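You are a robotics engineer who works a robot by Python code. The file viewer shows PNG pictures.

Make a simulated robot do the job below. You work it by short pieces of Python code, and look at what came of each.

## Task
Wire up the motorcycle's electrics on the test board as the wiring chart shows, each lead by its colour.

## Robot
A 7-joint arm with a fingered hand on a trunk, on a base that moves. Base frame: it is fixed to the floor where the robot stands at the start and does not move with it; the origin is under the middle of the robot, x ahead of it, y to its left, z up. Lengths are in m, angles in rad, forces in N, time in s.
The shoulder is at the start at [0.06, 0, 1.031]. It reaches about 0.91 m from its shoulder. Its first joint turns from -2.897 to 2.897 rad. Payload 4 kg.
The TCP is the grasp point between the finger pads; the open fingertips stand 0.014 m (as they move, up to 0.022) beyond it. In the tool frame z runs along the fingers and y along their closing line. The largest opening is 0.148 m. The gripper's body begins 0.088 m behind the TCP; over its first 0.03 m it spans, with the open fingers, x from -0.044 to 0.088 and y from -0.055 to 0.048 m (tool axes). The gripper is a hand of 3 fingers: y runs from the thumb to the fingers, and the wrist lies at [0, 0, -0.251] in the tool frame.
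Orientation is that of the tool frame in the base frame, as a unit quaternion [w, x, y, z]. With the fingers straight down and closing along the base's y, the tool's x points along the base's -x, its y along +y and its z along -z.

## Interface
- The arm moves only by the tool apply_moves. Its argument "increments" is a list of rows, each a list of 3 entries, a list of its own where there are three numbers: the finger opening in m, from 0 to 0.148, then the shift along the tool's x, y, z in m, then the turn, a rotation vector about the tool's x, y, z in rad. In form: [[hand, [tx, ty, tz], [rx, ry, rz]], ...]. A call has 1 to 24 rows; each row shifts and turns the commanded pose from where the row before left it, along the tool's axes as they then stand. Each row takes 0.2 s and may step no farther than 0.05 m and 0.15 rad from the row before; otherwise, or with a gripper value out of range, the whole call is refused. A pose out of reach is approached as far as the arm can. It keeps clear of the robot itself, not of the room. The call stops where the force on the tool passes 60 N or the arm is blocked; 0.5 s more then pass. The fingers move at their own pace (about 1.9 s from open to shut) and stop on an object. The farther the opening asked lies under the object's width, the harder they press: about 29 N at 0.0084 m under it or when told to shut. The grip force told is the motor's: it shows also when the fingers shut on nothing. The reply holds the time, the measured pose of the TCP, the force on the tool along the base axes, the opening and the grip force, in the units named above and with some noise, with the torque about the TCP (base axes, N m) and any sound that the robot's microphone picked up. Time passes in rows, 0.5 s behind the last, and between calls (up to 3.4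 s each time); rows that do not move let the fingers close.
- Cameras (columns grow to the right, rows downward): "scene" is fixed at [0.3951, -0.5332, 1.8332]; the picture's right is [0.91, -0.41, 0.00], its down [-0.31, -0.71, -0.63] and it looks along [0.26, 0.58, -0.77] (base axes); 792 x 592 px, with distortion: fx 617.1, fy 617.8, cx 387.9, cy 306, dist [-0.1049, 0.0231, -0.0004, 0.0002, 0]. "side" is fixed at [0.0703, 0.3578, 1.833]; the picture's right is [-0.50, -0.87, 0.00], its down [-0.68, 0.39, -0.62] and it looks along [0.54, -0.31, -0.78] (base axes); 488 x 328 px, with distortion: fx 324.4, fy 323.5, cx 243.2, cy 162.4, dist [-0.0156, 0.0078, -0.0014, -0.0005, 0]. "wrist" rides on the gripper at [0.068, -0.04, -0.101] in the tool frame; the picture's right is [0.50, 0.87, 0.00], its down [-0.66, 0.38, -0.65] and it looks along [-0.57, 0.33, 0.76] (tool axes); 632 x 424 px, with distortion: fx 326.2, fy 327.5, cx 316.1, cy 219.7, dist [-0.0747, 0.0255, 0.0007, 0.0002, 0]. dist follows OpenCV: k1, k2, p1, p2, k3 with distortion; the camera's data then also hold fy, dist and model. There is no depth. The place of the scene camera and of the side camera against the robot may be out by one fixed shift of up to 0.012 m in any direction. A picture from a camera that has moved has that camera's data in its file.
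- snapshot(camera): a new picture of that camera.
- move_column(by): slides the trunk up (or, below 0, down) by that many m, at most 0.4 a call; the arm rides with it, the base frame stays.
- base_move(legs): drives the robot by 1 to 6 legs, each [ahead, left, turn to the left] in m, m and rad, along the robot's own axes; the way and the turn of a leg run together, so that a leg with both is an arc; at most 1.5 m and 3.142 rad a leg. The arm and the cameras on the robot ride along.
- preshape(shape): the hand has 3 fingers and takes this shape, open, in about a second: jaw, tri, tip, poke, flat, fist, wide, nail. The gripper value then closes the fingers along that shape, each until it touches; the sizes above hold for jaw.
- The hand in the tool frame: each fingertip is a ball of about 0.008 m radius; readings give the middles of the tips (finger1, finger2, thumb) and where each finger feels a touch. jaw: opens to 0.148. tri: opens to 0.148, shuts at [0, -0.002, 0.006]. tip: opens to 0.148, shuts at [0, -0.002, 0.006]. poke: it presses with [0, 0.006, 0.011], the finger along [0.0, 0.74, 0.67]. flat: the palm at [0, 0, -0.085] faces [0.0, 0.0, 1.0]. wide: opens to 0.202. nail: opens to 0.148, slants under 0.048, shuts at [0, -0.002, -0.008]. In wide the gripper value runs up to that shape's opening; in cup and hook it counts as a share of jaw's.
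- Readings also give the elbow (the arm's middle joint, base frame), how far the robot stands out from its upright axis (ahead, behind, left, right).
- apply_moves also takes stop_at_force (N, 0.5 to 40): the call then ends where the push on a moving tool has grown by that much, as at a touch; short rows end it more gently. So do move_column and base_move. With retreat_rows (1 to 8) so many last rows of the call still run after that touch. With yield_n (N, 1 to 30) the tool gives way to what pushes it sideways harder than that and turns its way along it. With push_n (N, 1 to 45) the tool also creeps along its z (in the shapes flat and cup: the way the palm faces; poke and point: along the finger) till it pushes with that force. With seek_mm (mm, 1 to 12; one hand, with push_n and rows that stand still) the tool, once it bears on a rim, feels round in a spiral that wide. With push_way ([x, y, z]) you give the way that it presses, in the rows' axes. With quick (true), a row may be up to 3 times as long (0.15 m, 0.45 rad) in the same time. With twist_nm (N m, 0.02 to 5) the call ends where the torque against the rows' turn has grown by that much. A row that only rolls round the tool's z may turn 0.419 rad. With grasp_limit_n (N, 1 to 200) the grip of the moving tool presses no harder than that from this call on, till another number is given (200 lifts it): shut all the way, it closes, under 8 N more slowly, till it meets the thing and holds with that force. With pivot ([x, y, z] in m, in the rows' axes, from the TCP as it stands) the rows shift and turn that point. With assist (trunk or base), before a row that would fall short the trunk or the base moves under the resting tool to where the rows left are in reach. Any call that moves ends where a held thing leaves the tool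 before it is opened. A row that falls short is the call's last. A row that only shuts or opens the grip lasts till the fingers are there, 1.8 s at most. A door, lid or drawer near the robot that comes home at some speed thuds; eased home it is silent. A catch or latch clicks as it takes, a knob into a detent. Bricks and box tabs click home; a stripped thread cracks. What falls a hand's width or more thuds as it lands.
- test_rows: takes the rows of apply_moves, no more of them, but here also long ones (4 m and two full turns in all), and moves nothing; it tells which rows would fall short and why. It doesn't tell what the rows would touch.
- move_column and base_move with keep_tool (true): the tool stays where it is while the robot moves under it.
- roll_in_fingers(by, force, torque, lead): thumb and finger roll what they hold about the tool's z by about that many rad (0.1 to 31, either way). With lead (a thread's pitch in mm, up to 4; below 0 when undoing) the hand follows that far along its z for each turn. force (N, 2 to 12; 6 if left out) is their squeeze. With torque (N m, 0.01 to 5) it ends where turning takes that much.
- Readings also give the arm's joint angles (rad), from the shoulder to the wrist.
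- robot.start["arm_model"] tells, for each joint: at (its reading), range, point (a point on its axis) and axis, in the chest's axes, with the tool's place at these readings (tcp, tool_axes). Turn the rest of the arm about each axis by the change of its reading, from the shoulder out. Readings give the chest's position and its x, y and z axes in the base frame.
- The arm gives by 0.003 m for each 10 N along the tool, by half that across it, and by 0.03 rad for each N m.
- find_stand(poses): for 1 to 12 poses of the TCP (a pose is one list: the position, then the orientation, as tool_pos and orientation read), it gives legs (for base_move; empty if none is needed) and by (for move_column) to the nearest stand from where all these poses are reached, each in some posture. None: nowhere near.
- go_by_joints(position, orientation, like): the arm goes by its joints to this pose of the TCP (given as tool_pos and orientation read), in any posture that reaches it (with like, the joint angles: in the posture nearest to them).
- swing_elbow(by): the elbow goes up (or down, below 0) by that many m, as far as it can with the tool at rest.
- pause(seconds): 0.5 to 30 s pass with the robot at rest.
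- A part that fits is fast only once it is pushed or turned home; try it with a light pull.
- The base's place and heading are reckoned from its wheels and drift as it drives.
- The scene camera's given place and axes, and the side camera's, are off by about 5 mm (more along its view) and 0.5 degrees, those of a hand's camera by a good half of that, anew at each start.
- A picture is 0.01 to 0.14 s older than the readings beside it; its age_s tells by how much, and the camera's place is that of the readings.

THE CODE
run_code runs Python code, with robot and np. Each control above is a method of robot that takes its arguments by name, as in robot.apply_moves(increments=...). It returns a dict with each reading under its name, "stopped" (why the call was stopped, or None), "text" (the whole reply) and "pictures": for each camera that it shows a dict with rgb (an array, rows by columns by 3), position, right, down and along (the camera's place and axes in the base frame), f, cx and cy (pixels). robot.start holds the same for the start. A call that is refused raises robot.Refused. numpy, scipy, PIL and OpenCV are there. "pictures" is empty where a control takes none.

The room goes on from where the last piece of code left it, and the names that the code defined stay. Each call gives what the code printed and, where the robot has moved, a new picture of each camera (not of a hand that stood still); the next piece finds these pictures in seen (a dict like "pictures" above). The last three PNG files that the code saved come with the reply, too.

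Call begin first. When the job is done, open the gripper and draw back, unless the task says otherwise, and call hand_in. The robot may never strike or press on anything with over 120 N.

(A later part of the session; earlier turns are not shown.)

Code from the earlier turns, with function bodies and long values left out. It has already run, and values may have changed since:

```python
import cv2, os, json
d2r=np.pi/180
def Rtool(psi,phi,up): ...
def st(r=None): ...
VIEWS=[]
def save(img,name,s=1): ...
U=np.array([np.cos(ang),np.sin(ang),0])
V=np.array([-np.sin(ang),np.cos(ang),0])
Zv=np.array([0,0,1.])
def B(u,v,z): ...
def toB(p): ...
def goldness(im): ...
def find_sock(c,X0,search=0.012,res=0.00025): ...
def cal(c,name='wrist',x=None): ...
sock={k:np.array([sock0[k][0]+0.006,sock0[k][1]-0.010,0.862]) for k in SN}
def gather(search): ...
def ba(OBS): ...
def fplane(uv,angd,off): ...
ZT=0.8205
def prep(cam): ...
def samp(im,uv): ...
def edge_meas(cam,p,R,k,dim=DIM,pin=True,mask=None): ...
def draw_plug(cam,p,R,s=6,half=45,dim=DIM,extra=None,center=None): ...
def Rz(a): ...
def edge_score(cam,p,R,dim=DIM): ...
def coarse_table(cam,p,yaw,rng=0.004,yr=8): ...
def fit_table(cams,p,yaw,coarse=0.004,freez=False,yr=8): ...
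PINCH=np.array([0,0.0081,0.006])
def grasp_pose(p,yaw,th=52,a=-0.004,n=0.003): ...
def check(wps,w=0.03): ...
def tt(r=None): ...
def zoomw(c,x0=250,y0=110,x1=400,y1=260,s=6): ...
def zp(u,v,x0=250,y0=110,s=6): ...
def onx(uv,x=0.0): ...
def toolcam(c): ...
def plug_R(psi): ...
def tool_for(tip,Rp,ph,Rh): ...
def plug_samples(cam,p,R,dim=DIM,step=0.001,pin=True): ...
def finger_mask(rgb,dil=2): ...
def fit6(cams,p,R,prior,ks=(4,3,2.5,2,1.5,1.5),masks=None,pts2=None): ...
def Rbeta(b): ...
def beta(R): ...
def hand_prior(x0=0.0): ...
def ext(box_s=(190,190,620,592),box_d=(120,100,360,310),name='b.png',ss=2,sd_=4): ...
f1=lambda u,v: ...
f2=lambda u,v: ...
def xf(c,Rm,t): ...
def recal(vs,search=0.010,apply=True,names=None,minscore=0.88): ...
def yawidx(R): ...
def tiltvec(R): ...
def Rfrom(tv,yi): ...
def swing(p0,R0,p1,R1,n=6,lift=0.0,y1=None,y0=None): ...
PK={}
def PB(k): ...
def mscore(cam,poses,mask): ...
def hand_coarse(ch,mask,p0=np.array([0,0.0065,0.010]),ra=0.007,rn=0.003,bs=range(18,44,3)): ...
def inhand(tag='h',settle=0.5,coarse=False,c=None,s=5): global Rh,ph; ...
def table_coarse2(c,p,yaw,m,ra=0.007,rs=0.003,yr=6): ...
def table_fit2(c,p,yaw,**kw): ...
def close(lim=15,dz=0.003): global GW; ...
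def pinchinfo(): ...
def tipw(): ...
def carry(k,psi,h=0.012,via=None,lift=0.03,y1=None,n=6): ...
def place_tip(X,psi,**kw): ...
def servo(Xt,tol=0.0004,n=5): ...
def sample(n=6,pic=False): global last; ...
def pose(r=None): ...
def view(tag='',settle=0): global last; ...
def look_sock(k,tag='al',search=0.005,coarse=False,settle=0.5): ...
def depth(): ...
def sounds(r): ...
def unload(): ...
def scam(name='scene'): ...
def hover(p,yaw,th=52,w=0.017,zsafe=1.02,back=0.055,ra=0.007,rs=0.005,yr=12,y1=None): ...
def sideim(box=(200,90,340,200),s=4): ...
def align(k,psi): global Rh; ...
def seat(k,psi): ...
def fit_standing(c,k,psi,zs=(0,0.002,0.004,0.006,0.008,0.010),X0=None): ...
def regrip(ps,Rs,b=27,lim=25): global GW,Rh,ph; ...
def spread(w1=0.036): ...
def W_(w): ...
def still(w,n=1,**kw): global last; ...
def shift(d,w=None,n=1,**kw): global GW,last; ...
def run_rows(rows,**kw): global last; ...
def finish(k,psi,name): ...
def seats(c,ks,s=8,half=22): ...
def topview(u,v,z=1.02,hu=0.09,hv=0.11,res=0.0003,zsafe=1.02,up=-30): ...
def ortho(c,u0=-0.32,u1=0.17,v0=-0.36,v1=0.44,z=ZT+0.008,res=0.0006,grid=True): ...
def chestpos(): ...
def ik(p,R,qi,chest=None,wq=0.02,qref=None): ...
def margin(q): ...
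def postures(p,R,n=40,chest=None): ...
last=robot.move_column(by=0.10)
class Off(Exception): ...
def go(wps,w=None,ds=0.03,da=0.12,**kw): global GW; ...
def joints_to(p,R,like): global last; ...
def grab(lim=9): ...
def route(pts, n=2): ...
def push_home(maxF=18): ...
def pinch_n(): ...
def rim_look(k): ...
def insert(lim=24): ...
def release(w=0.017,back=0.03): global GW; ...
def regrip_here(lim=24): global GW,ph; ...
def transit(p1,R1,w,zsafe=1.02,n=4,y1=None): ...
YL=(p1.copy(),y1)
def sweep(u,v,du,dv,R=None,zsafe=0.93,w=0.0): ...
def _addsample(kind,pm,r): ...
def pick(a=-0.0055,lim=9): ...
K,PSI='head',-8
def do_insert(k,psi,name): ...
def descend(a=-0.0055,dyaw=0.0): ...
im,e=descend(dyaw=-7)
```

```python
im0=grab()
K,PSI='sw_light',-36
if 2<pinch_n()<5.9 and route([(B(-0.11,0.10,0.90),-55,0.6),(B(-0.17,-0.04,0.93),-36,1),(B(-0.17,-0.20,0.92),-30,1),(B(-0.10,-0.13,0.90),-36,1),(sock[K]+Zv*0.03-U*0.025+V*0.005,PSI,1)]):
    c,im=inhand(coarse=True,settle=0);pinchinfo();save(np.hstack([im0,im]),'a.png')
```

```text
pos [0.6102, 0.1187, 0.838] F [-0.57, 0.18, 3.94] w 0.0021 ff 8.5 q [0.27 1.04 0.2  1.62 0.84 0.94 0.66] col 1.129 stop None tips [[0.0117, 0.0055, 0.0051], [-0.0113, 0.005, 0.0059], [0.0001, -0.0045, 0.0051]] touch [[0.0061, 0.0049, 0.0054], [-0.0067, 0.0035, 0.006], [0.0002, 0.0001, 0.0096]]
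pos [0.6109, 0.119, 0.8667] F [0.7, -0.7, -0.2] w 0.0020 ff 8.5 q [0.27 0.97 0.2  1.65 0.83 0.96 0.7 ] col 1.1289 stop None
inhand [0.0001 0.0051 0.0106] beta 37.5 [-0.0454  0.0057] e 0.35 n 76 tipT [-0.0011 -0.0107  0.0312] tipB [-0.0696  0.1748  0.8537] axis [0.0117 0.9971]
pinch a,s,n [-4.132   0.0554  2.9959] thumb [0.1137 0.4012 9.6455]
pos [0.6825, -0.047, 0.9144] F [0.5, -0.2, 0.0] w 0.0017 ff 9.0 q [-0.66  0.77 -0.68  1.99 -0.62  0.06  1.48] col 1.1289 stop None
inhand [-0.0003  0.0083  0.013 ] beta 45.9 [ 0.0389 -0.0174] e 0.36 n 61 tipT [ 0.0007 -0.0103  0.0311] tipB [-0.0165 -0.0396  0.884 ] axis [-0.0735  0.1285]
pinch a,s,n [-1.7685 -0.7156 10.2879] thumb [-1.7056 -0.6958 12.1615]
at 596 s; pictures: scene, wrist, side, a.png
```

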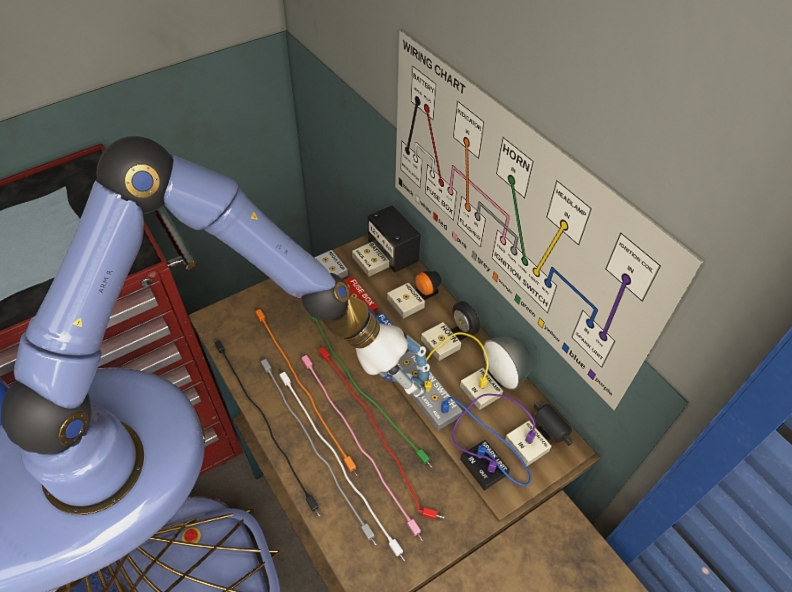

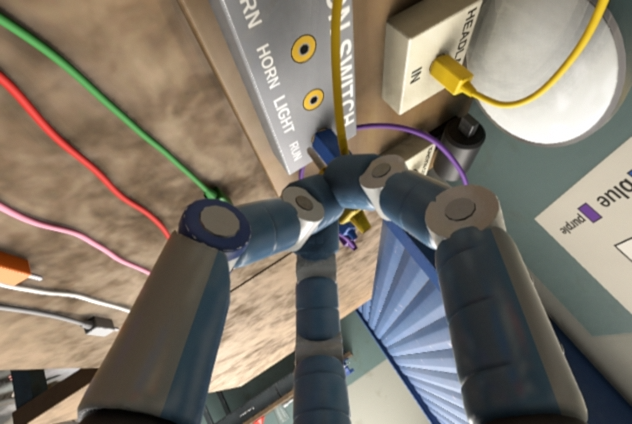

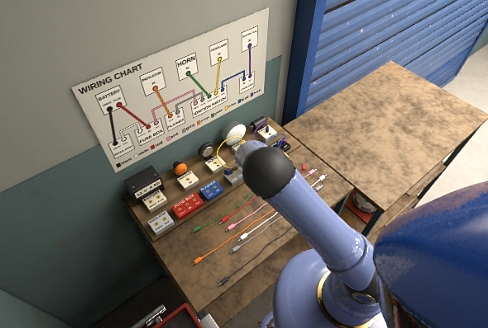

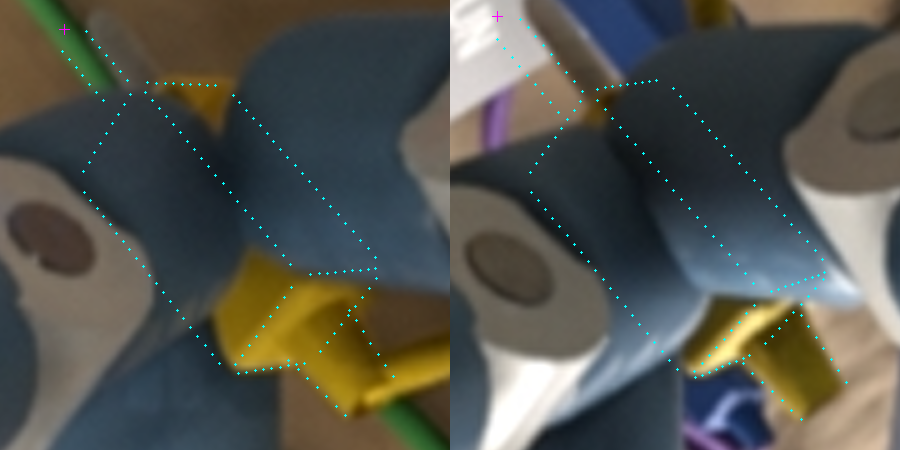

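```python
print(st(),tt())
save(zoomw(VIEWS[-1],270,120,400,260,7),'a.png')
```

```text
pos [0.6825, -0.047, 0.9144] F [0.5, -0.2, 0.0] w 0.0017 ff 9.0 q [-0.66  0.77 -0.68  1.99 -0.62  0.06  1.48] col 1.1289 stop None tips [[0.01, 0.0036, 0.0037], [-0.0097, 0.0013, 0.0051], [0.0001, 0.0011, 0.0031]] touch [[0.0051, 0.0046, 0.0105], [-0.0057, 0.0039, 0.011], None]
at 596 s; pictures: a.png
```

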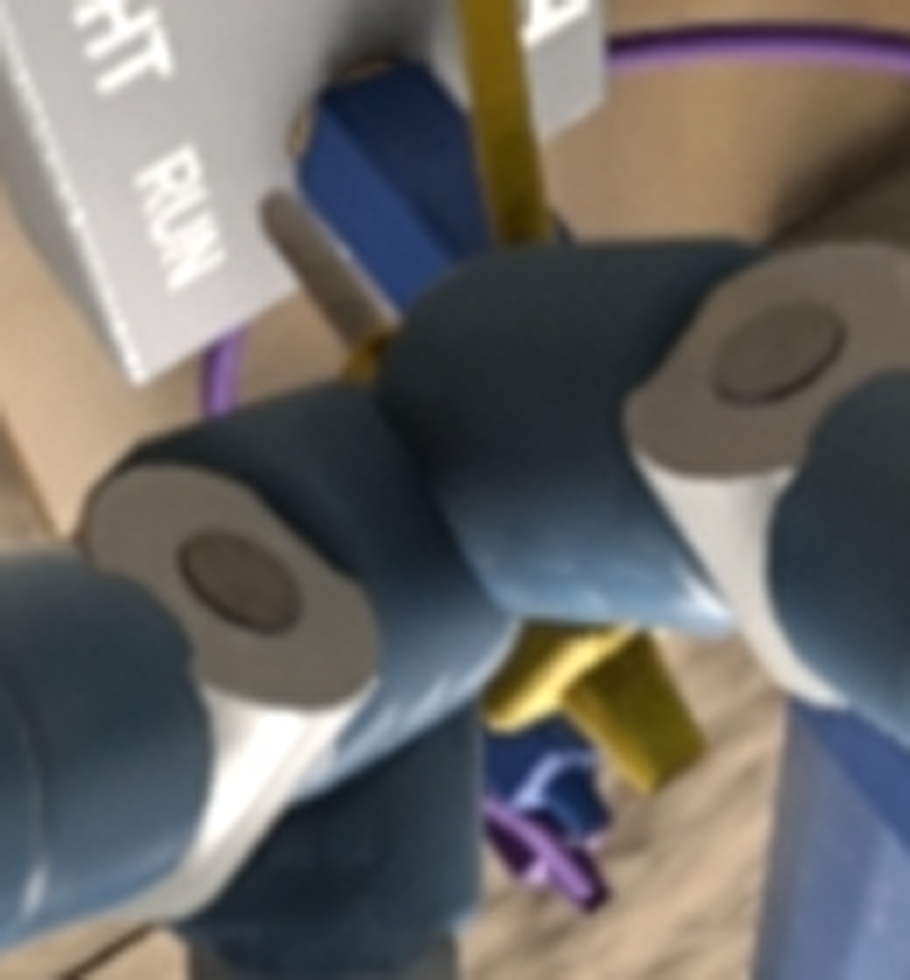

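```python
ph=np.array([0,0.0095,0.0135]);Rh=Rbeta(40)
p,R=pose();Rg2=Rtool(92,48,-90);pc=B(-0.066,0.150,ZT+0.008);g2=pc-Rg2@ph
mid=(B(-0.075,0.04,0.905),Rtool(120,5,-90))
wps=swing(p,R,*mid,3)+swing(*mid,g2+Zv*0.025,Rg2,3)
print(check(wps+[(g2,Rg2)],0.0))
go(wps,0.0,ds=0.02,da=0.09);print(st(),tt())
shift(-Zv*0.03,0.0,12,stop_at_force=1.5);print(st(),tt())
c=view('x');save(zoomw(c,250,110,420,260,4),'a.png')
```

```text
every row is in reach
fingertips at the last pose, as now bent (base frame): [[0.624, 0.124, 0.841], [0.604, 0.125, 0.841], [0.614, 0.124, 0.843]]
STOPPED stopped in row 1: the held thing left the tool; the commanded pose is now the measured one
off target [ 0.069  -0.1696  0.0451] 1.7017357120138994
pos [0.6826, -0.047, 0.914] F [0.2, -0.4, -0.6] w 0.0016 ff 8.9 q [-0.66  0.77 -0.68  1.99 -0.62  0.06  1.48] col 1.1289 stop stopped in row 1: the held thing left the tool; the commanded pose is now the measured one tips [[0.0101, 0.0027, 0.0041], [-0.0097, 0.0013, 0.0051], [0.0001, 0.0011, 0.0031]] touch [[0.0055, 0.005, 0.0102], [-0.0064, 0.0041, 0.011], None]
pos [0.683, -0.0476, 0.884] F [-0.9, -0.4, -0.5] w 0.0013 ff 9.4 q [-0.68  0.86 -0.7   1.98 -0.59 -0.01  1.51] col 1.1289 stop stopped in row 12: the force on the tool changed by as much as was asked; the commanded pose now lies on the row's line, as far along as the tool got tips [[0.0101, 0.0027, 0.0041], [-0.0097, 0.0013, 0.0051], [0.0001, 0.0011, 0.0031]] touch [[0.0046, 0.0054, 0.01], [-0.0058, 0.0043, 0.0105], None]
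at 600 s; pictures: scene, wrist, side, a.png
```

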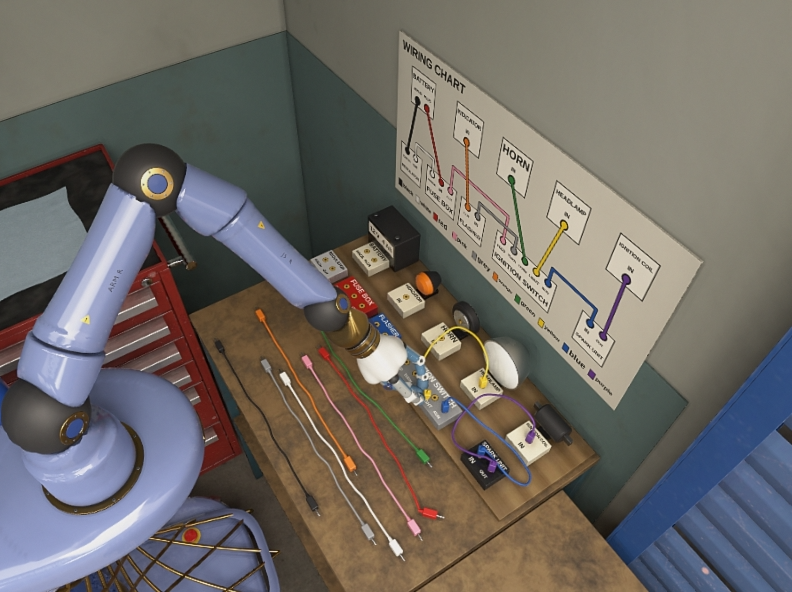

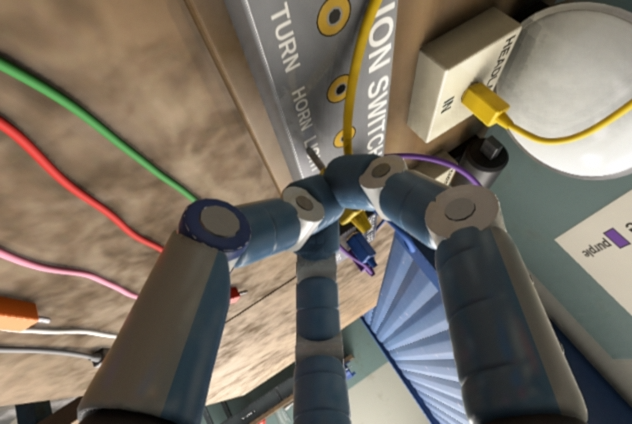

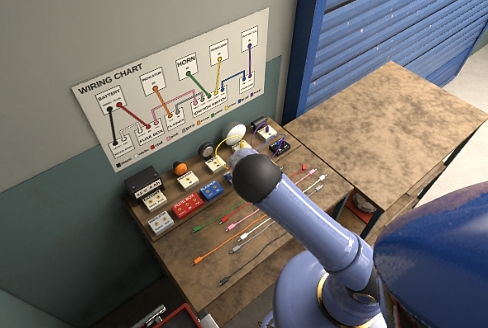

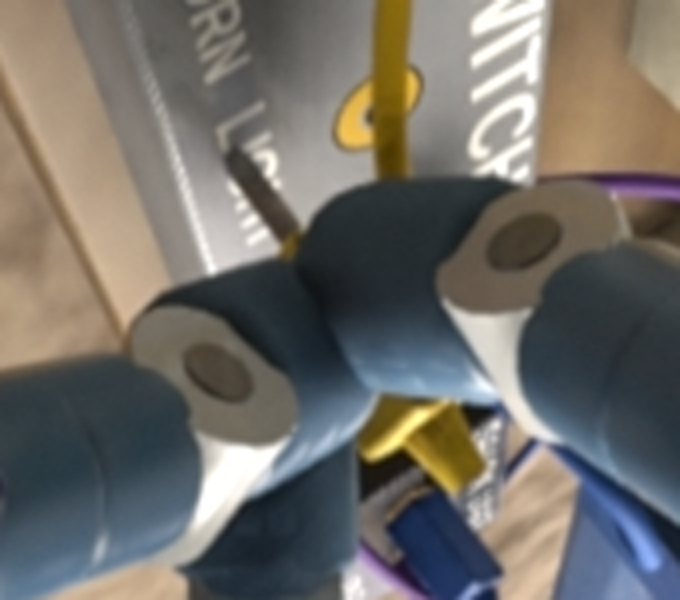

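```python
import inspect
st()
```

```text
at 600 s; pictures: none, as the robot has not moved
```

```python
print(st(),tt(),last['fingertips'])
c=view('w',0.5)
save(np.array(c['rgb']),'a.png')
s=robot.snapshot(camera='scene')['pictures']['scene']
save(np.array(s['rgb']),'b.png')
```

```text
pos [0.683, -0.0476, 0.884] F [-0.9, -0.4, -0.5] w 0.0013 ff 9.4 q [-0.68  0.86 -0.7   1.98 -0.59 -0.01  1.51] col 1.1289 stop stopped in row 12: the force on the tool changed by as much as was asked; the commanded pose now lies on the row's line, as far along as the tool got tips [[0.0101, 0.0027, 0.0041], [-0.0097, 0.0013, 0.0051], [0.0001, 0.0011, 0.0031]] touch [[0.0046, 0.0054, 0.01], [-0.0058, 0.0043, 0.0105], None] [[0.0101, 0.0027, 0.0041], [-0.0097, 0.0013, 0.0051], [0.0001, 0.0011, 0.0031]]
at 601 s; pictures: scene, wrist, side, a.png, b.png
```

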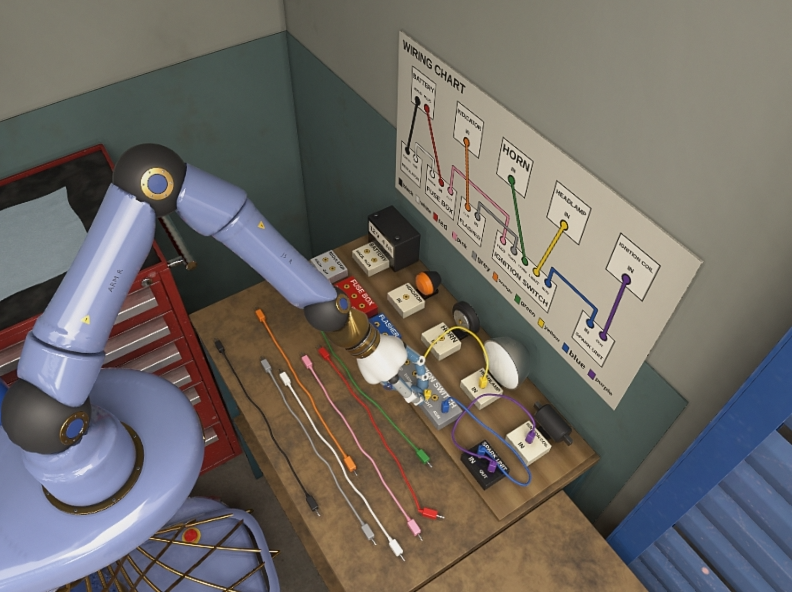

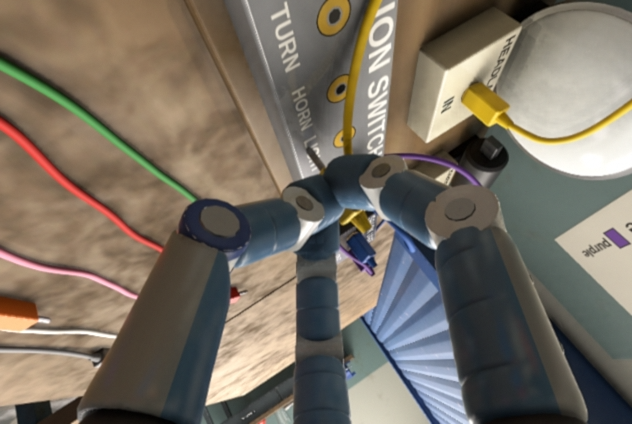

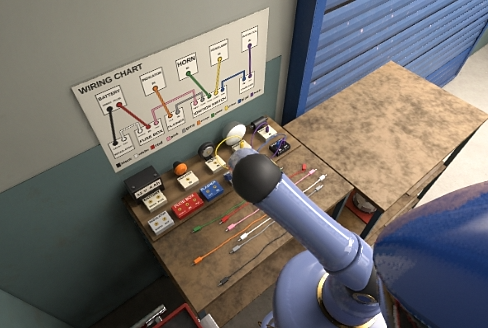

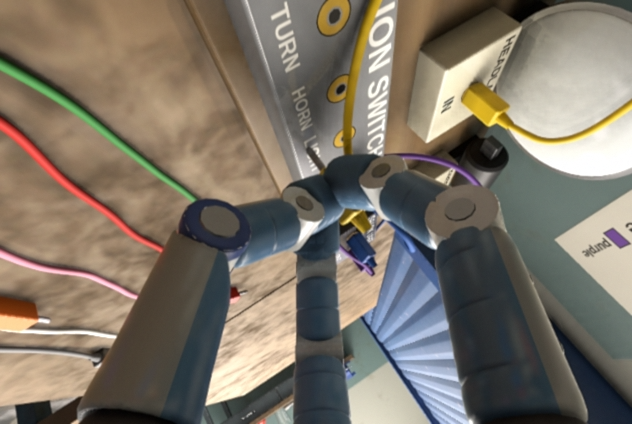

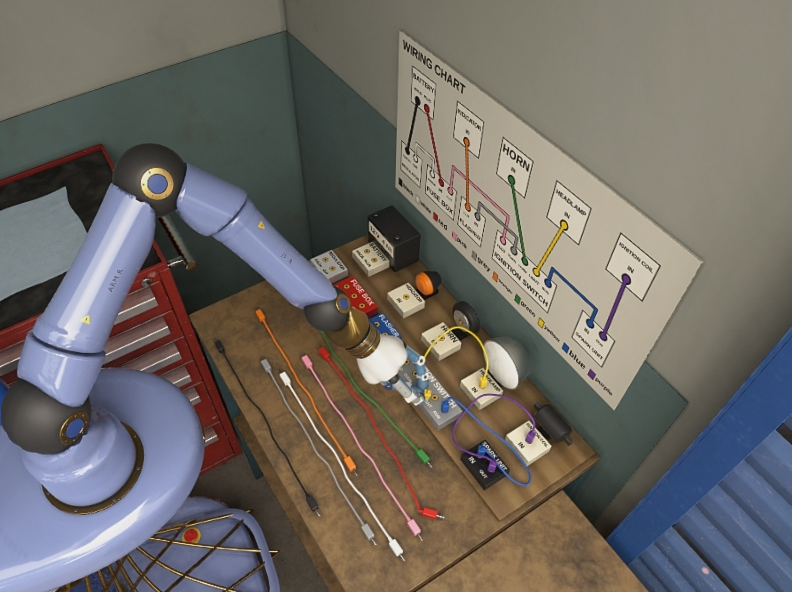

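```python
r=shift(Zv*0.015,0.0,4);print(st(),tt())
c=view('w',0.5)
save(np.array(c['rgb']),'a.png')
```

```text
pos [0.6809, -0.0473, 0.9018] F [0.1, -0.6, -0.1] w 0.0013 ff 9.3 q [-0.66  0.81 -0.69  1.98 -0.6   0.03  1.48] col 1.1289 stop None tips [[0.0101, 0.0027, 0.0041], [-0.0097, 0.0013, 0.0051], [0.0001, 0.0011, 0.0031]] touch [[0.0048, 0.0052, 0.0101], [-0.0065, 0.004, 0.0114], None]
at 603 s; pictures: scene, wrist, side, a.png
```

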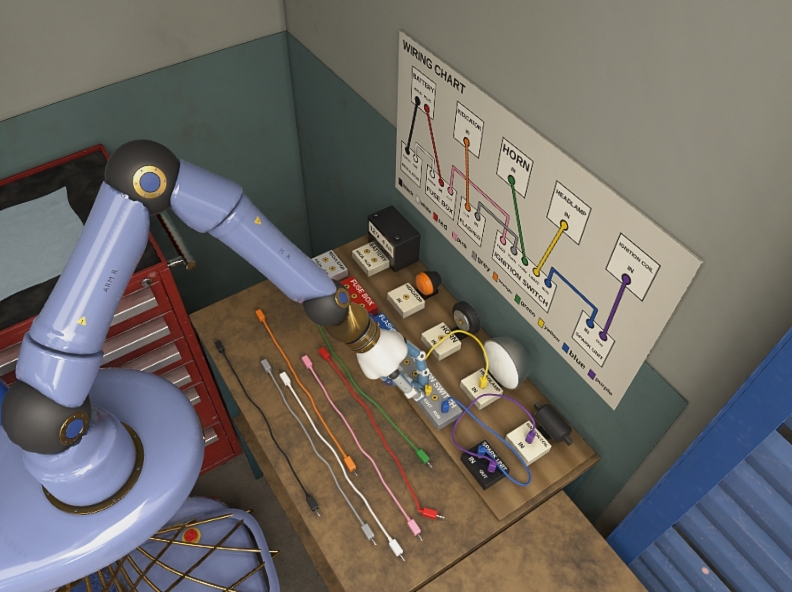

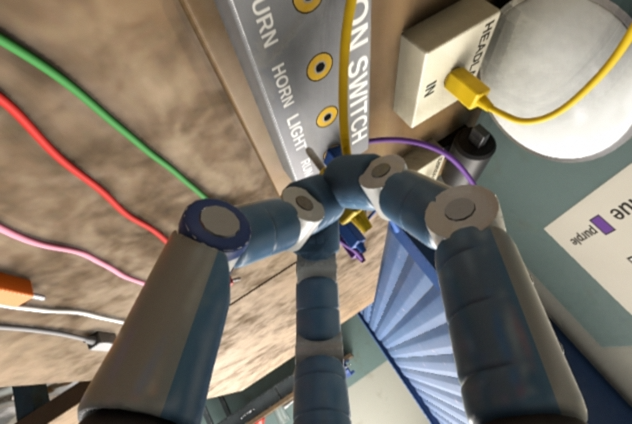

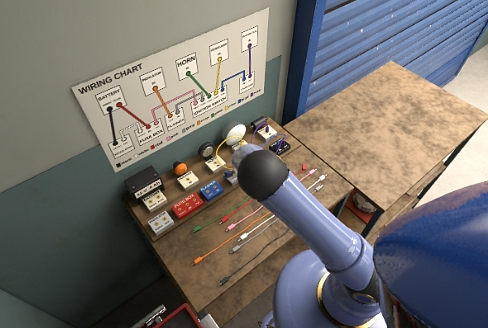

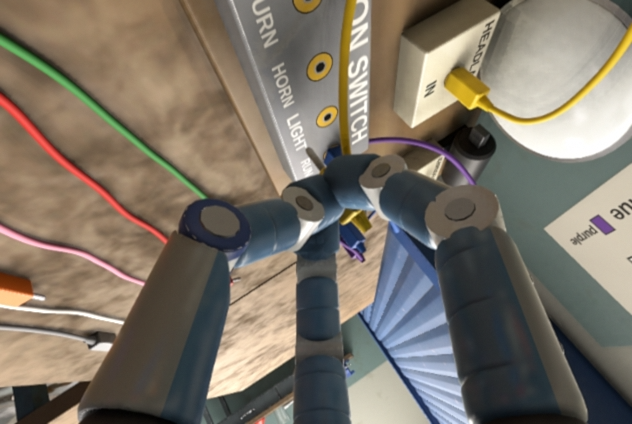

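```python
p,R=pose()
R1=Rtool(120,5,-90);p1=B(-0.075,0.04,0.895)
wps=[(p-U*0.02+V*0.01,R)]+swing(p-U*0.02+V*0.01,R,p1,R1,4)
print(check(wps,0.0))
go(wps,0.0,ds=0.012,da=0.06);print(st(),tt())
c=view('w',0.5)
save(np.array(c['rgb']),'a.png')
```

```text
every row is in reach
fingertips at the last pose, as now bent (base frame): [[0.631, 0.019, 0.892], [0.613, 0.009, 0.891], [0.621, 0.015, 0.893]]
pos [0.6196, 0.0148, 0.8951] F [-0.4, -1.3, -0.1] w 0.0013 ff 9.2 q [ 0.14  0.72  0.2   1.69 -0.08  0.79  1.11] col 1.1287 stop None tips [[0.0101, 0.0027, 0.0041], [-0.0097, 0.0013, 0.0051], [0.0001, 0.0011, 0.0031]] touch [[0.0053, 0.0053, 0.0101], [-0.006, 0.0035, 0.0099], None]
at 607 s; pictures: scene, wrist, side, a.png
```

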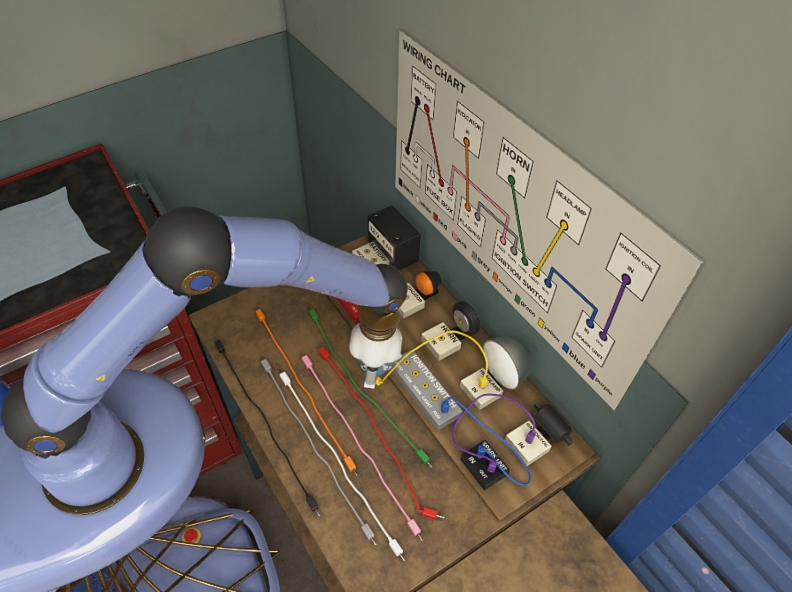

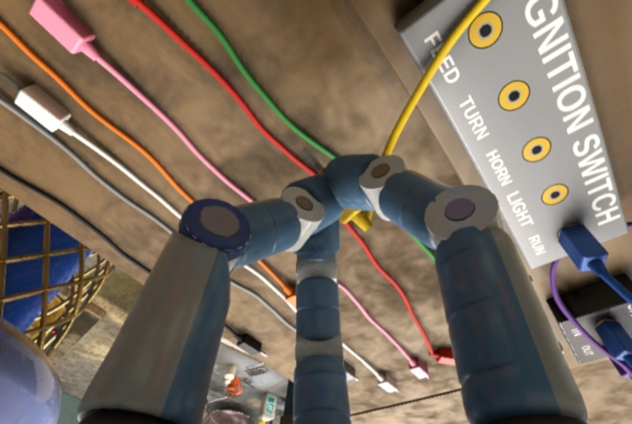

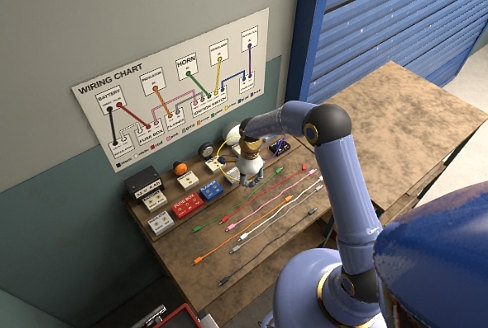

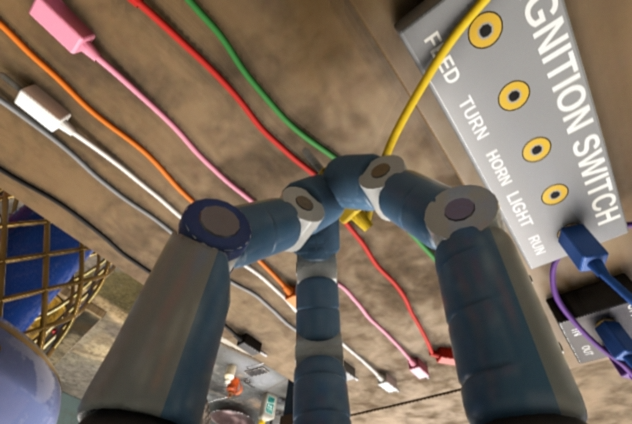

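```python
p,R=pose()
R2=Rtool(92,46,-90);pc=B(-0.066,0.150,ZT+0.006);p2=pc-R2@ph
wps=swing(p,R,p2+Zv*0.035,R2,5)
print(check(wps+[(p2,R2)],0.0))
go(wps,0.0,ds=0.012,da=0.06);print(st(),tt())
if not last['stopped']:
    go([(p2+Zv*0.012,R2)],0.0,ds=0.008,stop_at_force=3);print(st(),tt())
c=view('w',0.5)
save(np.array(c['rgb']),'a.png')
```

```text
every row is in reach
fingertips at the last pose, as now bent (base frame): [[0.624, 0.125, 0.838], [0.604, 0.125, 0.838], [0.614, 0.125, 0.84]]
pos [0.6146, 0.124, 0.8781] F [-0.1, 0.8, 0.2] w 0.0013 ff 9.3 q [0.51 0.99 0.55 1.71 0.5  0.74 0.98] col 1.1287 stop None tips [[0.0088, 0.0035, 0.0036], [-0.0097, 0.0013, 0.0051], [0.0001, 0.0011, 0.0031]] touch [[0.0052, 0.005, 0.0102], [-0.006, 0.0038, 0.0101], None]
pos [0.6137, 0.1228, 0.8542] F [0.0, -0.6, 0.2] w 0.0013 ff 9.5 q [0.5  1.05 0.54 1.68 0.49 0.74 0.96] col 1.1287 stop None tips [[0.0088, 0.0035, 0.0036], [-0.0097, 0.0013, 0.0051], [0.0001, 0.0011, 0.0031]] touch [[0.0056, 0.0043, 0.01], [-0.0054, 0.0045, 0.01], None]
at 613 s; pictures: scene, wrist, side, a.png
```

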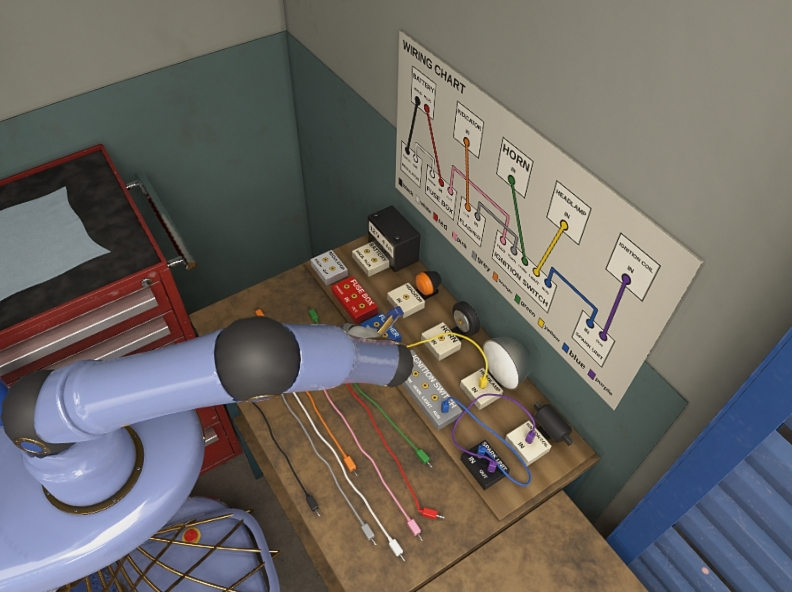

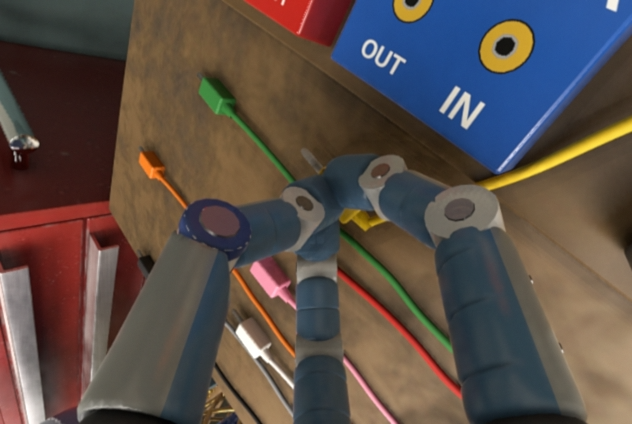

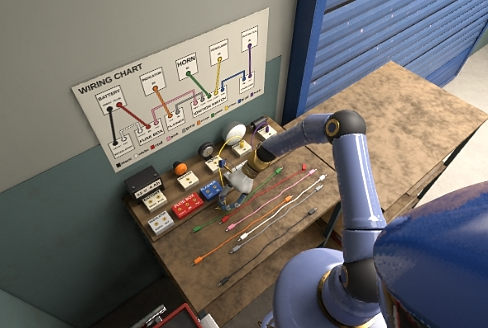

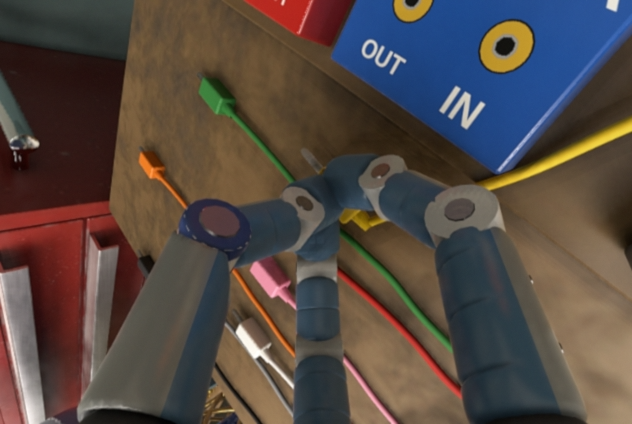

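```python
shift(-Zv*0.018,0.0,10,stop_at_force=1.8);print(st(),tt())
still(0.017,4);GW=0.017;print(st(),tt())
p,R=pose();go([(p+Zv*0.012-R[:,2]*0.02,R)],0.017,ds=0.008);print(st())
c=cal(view('w',0.6))
p1,y1,e,n=table_fit2(c,B(-0.066,0.150,ZT+0.006),92*d2r,ra=0.01,rs=0.008,yr=25);print(toB(p1),y1/d2r,e,n)
save(draw_plug(c,p1,Rz(y1),5,50),'a.png')
```

```text
pos [0.6123, 0.1231, 0.844] F [0.1, 0.5, 0.8] w 0.0010 ff 8.9 q [0.5  1.07 0.53 1.67 0.49 0.73 0.94] col 1.1287 stop stopped in row 8: the force on the tool changed by as much as was asked; the commanded pose now lies on the row's line, as far along as the tool got tips [[0.0088, 0.0035, 0.0036], [-0.0101, 0.0016, 0.0054], [0.0001, 0.0011, 0.0031]] touch [[0.0047, 0.0051, 0.0101], [-0.0053, 0.0024, 0.0093], None]
pos [0.6123, 0.1231, 0.8438] F [-0.07, 0.16, 0.35] w 0.0167 ff 0.1 q [0.5  1.07 0.53 1.67 0.49 0.73 0.94] col 1.1287 stop None tips [[0.0134, 0.0085, 0.0059], [-0.0144, 0.008, 0.0058], [0.0006, -0.0163, 0.006]] touch None
pos [0.6138, 0.1082, 0.8696] F [0.4, -0.3, 0.7] w 0.0167 ff 0.1 q [0.52 1.01 0.53 1.68 0.49 0.78 0.96] col 1.1287 stop None
[-0.0656  0.1505  0.8265] 81.94919379785475 0.23788879737904137 63
at 618 s; pictures: scene, wrist, side, a.png
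```

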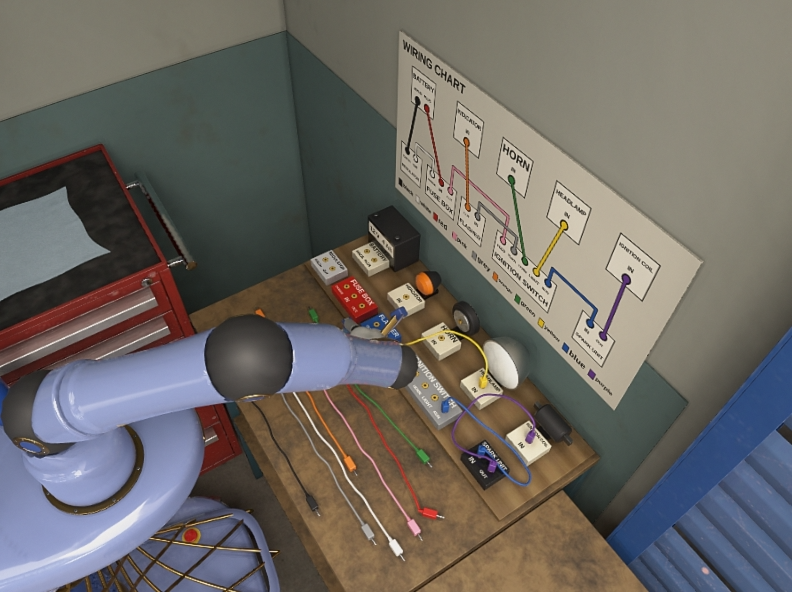

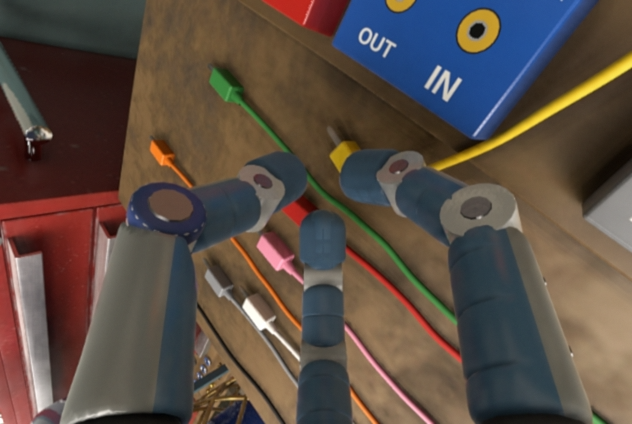

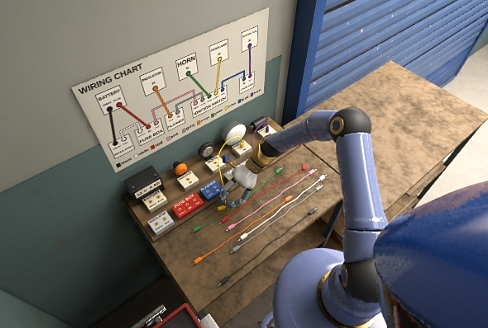

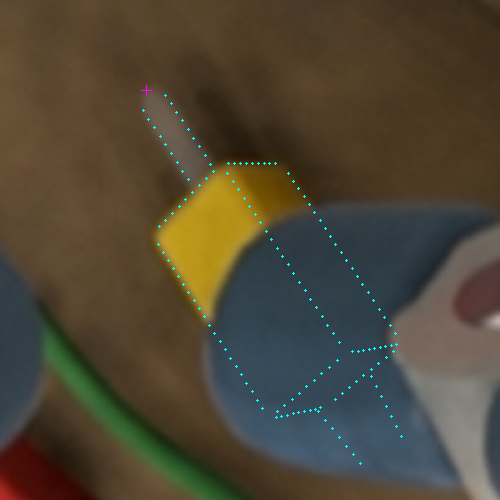

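```python
im=hover(p1,y1,th=50,zsafe=0.9)
save(im,'a.png')
```

```text
pos [0.6076, 0.0802, 0.8746] F [-0.06, -0.28, -0.14] w 0.0167 ff 0.1 q [0.7  1.   0.6  1.83 0.62 0.66 0.87] col 1.1287 stop None
fit [-0.066   0.1497  0.8265] yaw 81.4 e 0.24 n 135 shift [-0.247  -0.8278  0.01  ]
at 620 s; pictures: scene, wrist, side, a.png
```

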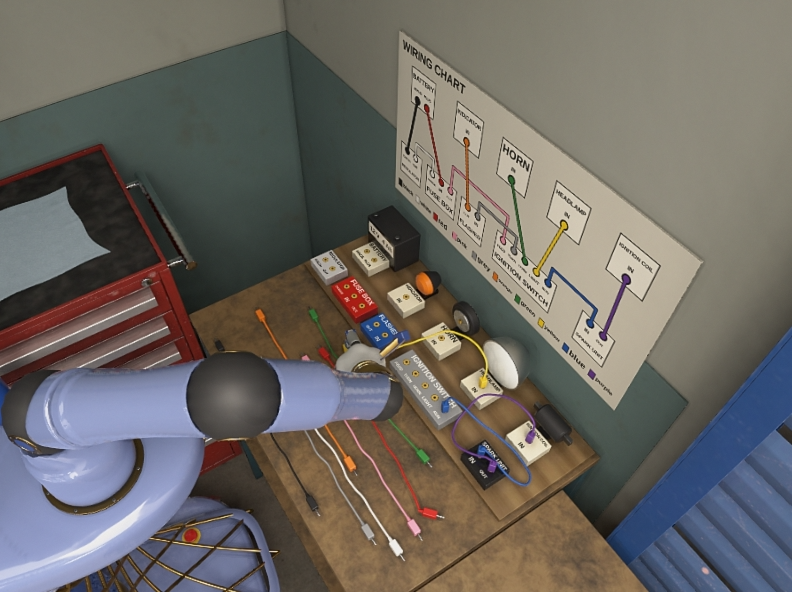

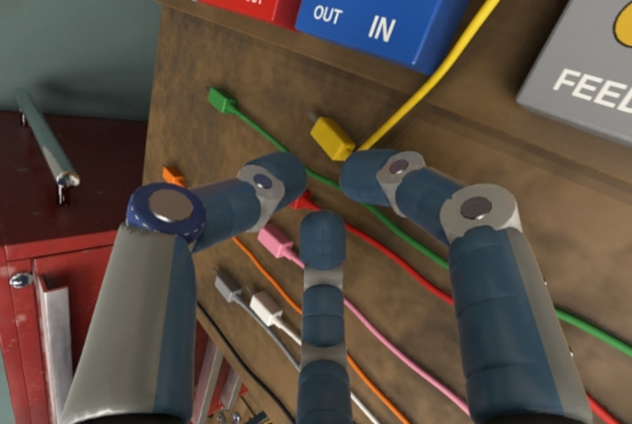

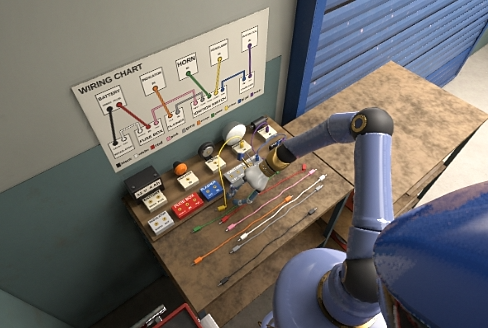

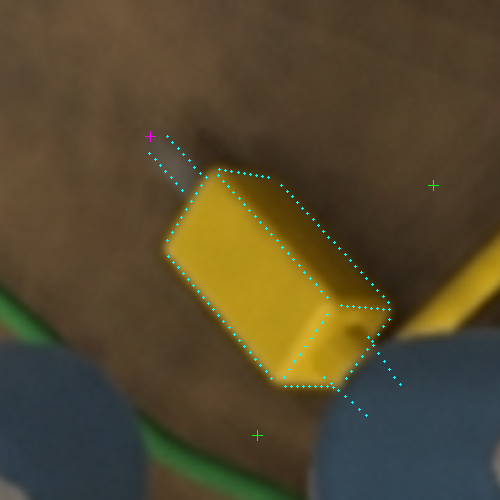

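```python
c=cal(view('w',0))
save(ortho(c,-0.12,0.0,0.07,0.21,res=0.0002),'a.png')
```

```text
at 620 s; pictures: a.png
```

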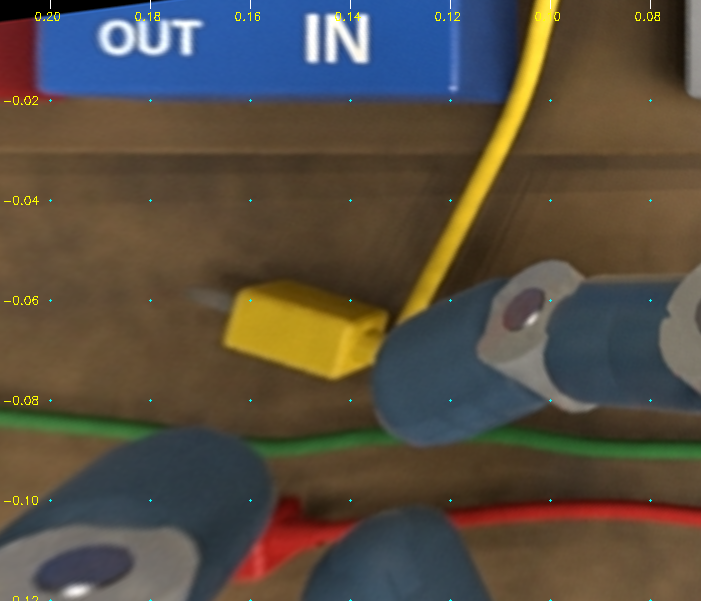

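```python
ok,ims=pick();print(ok,tt())
save(np.hstack([cv2.resize(i,(400,400)) for i in ims]),'a.png')
```

```text
refit shift(plug frame) [-0.2391 -0.1584 -0.0052] yaw 81.2 e 0.23 n 84
pos [0.6117, 0.12, 0.8395] F [0.3, -0.2, 0.6] w 0.0168 ff 0.0 q [0.63 1.1  0.62 1.81 0.65 0.55 0.84] col 1.1287 stop stopped in row 8: the force on the tool changed by as much as was asked; the commanded pose now lies on the row's line, as far along as the tool got tips [[0.0134, 0.0085, 0.0059], [-0.0144, 0.008, 0.0058], [0.0006, -0.0163, 0.006]] touch None
pinch in plug frame [-5.5237  0.2068  2.6113]
pos [0.6109, 0.122, 0.8367] F [0.52, 0.05, 5.33] w 0.0023 ff 9.2 q [0.63 1.11 0.62 1.8  0.65 0.55 0.83] col 1.1287 stop None tips [[0.0113, 0.0057, 0.0063], [-0.0117, 0.0047, 0.0056], [0.0001, -0.0054, 0.006]] touch [[0.0057, 0.0042, 0.0059], [-0.0073, 0.0043, 0.0056], [0.0, -0.001, 0.0089]]
pos [0.6122, 0.1214, 0.8662] F [0.2, -0.7, -0.5] w 0.0022 ff 5.9 q [0.63 1.03 0.63 1.83 0.66 0.57 0.87] col 1.1287 stop None
inhand [-0.0002  0.0066  0.0123] beta 30.1 [0.0073 0.0135] e 0.24 n 74 tipT [ 0.     -0.0064  0.0348] tipB [-0.0581  0.1742  0.8491] axis [0.3026 0.9377]
pinch a,s,n [-4.7956  0.2162  3.907 ] thumb [-1.0977  0.6008 11.8721]
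True tips [[0.0113, 0.0057, 0.0063], [-0.012, 0.0056, 0.0061], [-0.0006, -0.0031, 0.0054]] touch [[0.0055, 0.0052, 0.006], [-0.0056, 0.005, 0.0066], [-0.0003, 0.0022, 0.0073]]
at 629 s; pictures: scene, wrist, side, a.png
```

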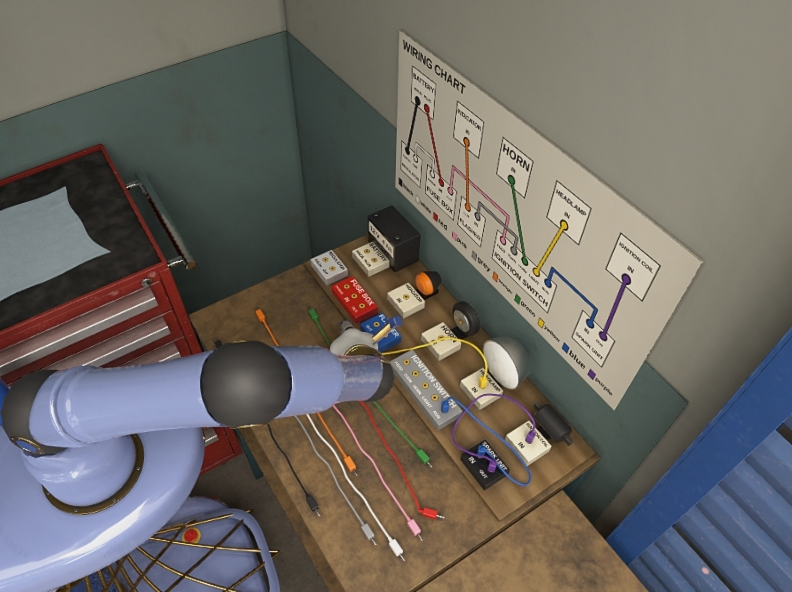

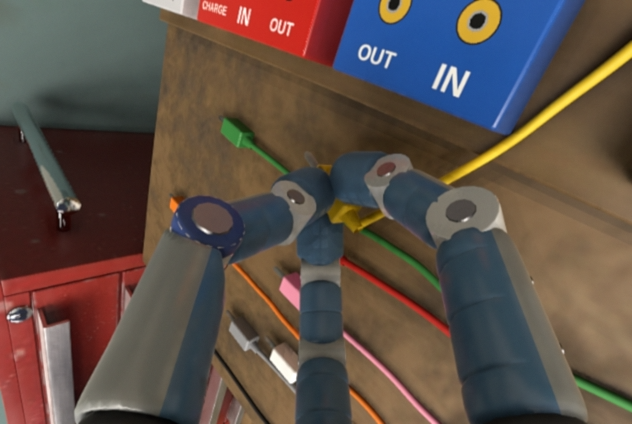

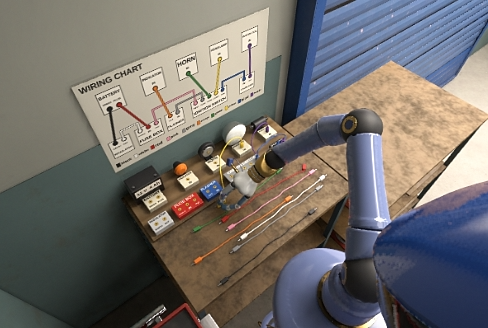

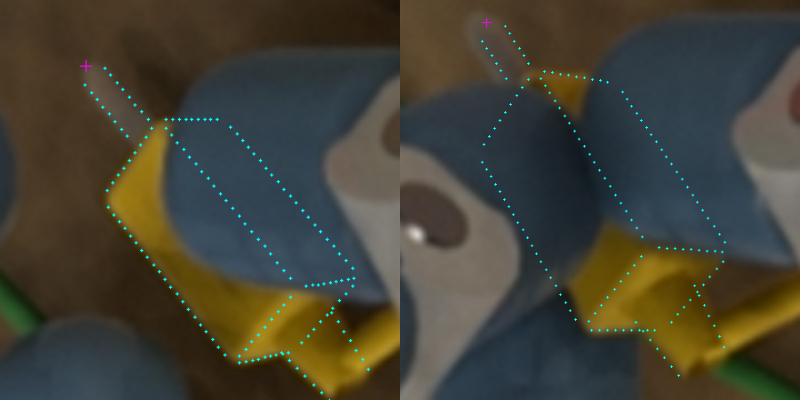

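```python
ok=route([(B(-0.062,0.13,0.872),-72,0.5),(B(-0.045,0.05,0.885),-40,1),(sock['sw_light']+Zv*0.035,-36,1)],n=3)
print(ok,tt())
c,im=inhand(coarse=True);pinchinfo();save(im,'a.png')
```

```text
pos [0.7028, -0.0483, 0.9225] F [-0.3, -0.3, 0.3] w 0.0013 ff 6.2 q [-0.29  0.68 -0.28  1.82 -0.59  0.3   1.26] col 1.1287 stop None
True tips [[0.0113, 0.0057, 0.0063], [-0.0111, 0.0058, 0.0061], [-0.0001, -0.0014, 0.005]] touch [[0.0058, 0.005, 0.006], [-0.005, 0.0067, 0.0062], [-0.0004, 0.0031, 0.008]]
inhand [-0.      0.0054  0.0108] beta 36.9 [-0.0392  0.0108] e 0.33 n 70 tipT [-0.001  -0.0102  0.0316] tipB [ 0.0012 -0.0422  0.8908] axis [-0.1109  0.0458]
pinch a,s,n [-3.8938  0.0597  2.5214] thumb [-0.5529  0.1986  8.9573]
at 636 s; pictures: scene, wrist, side, a.png
```

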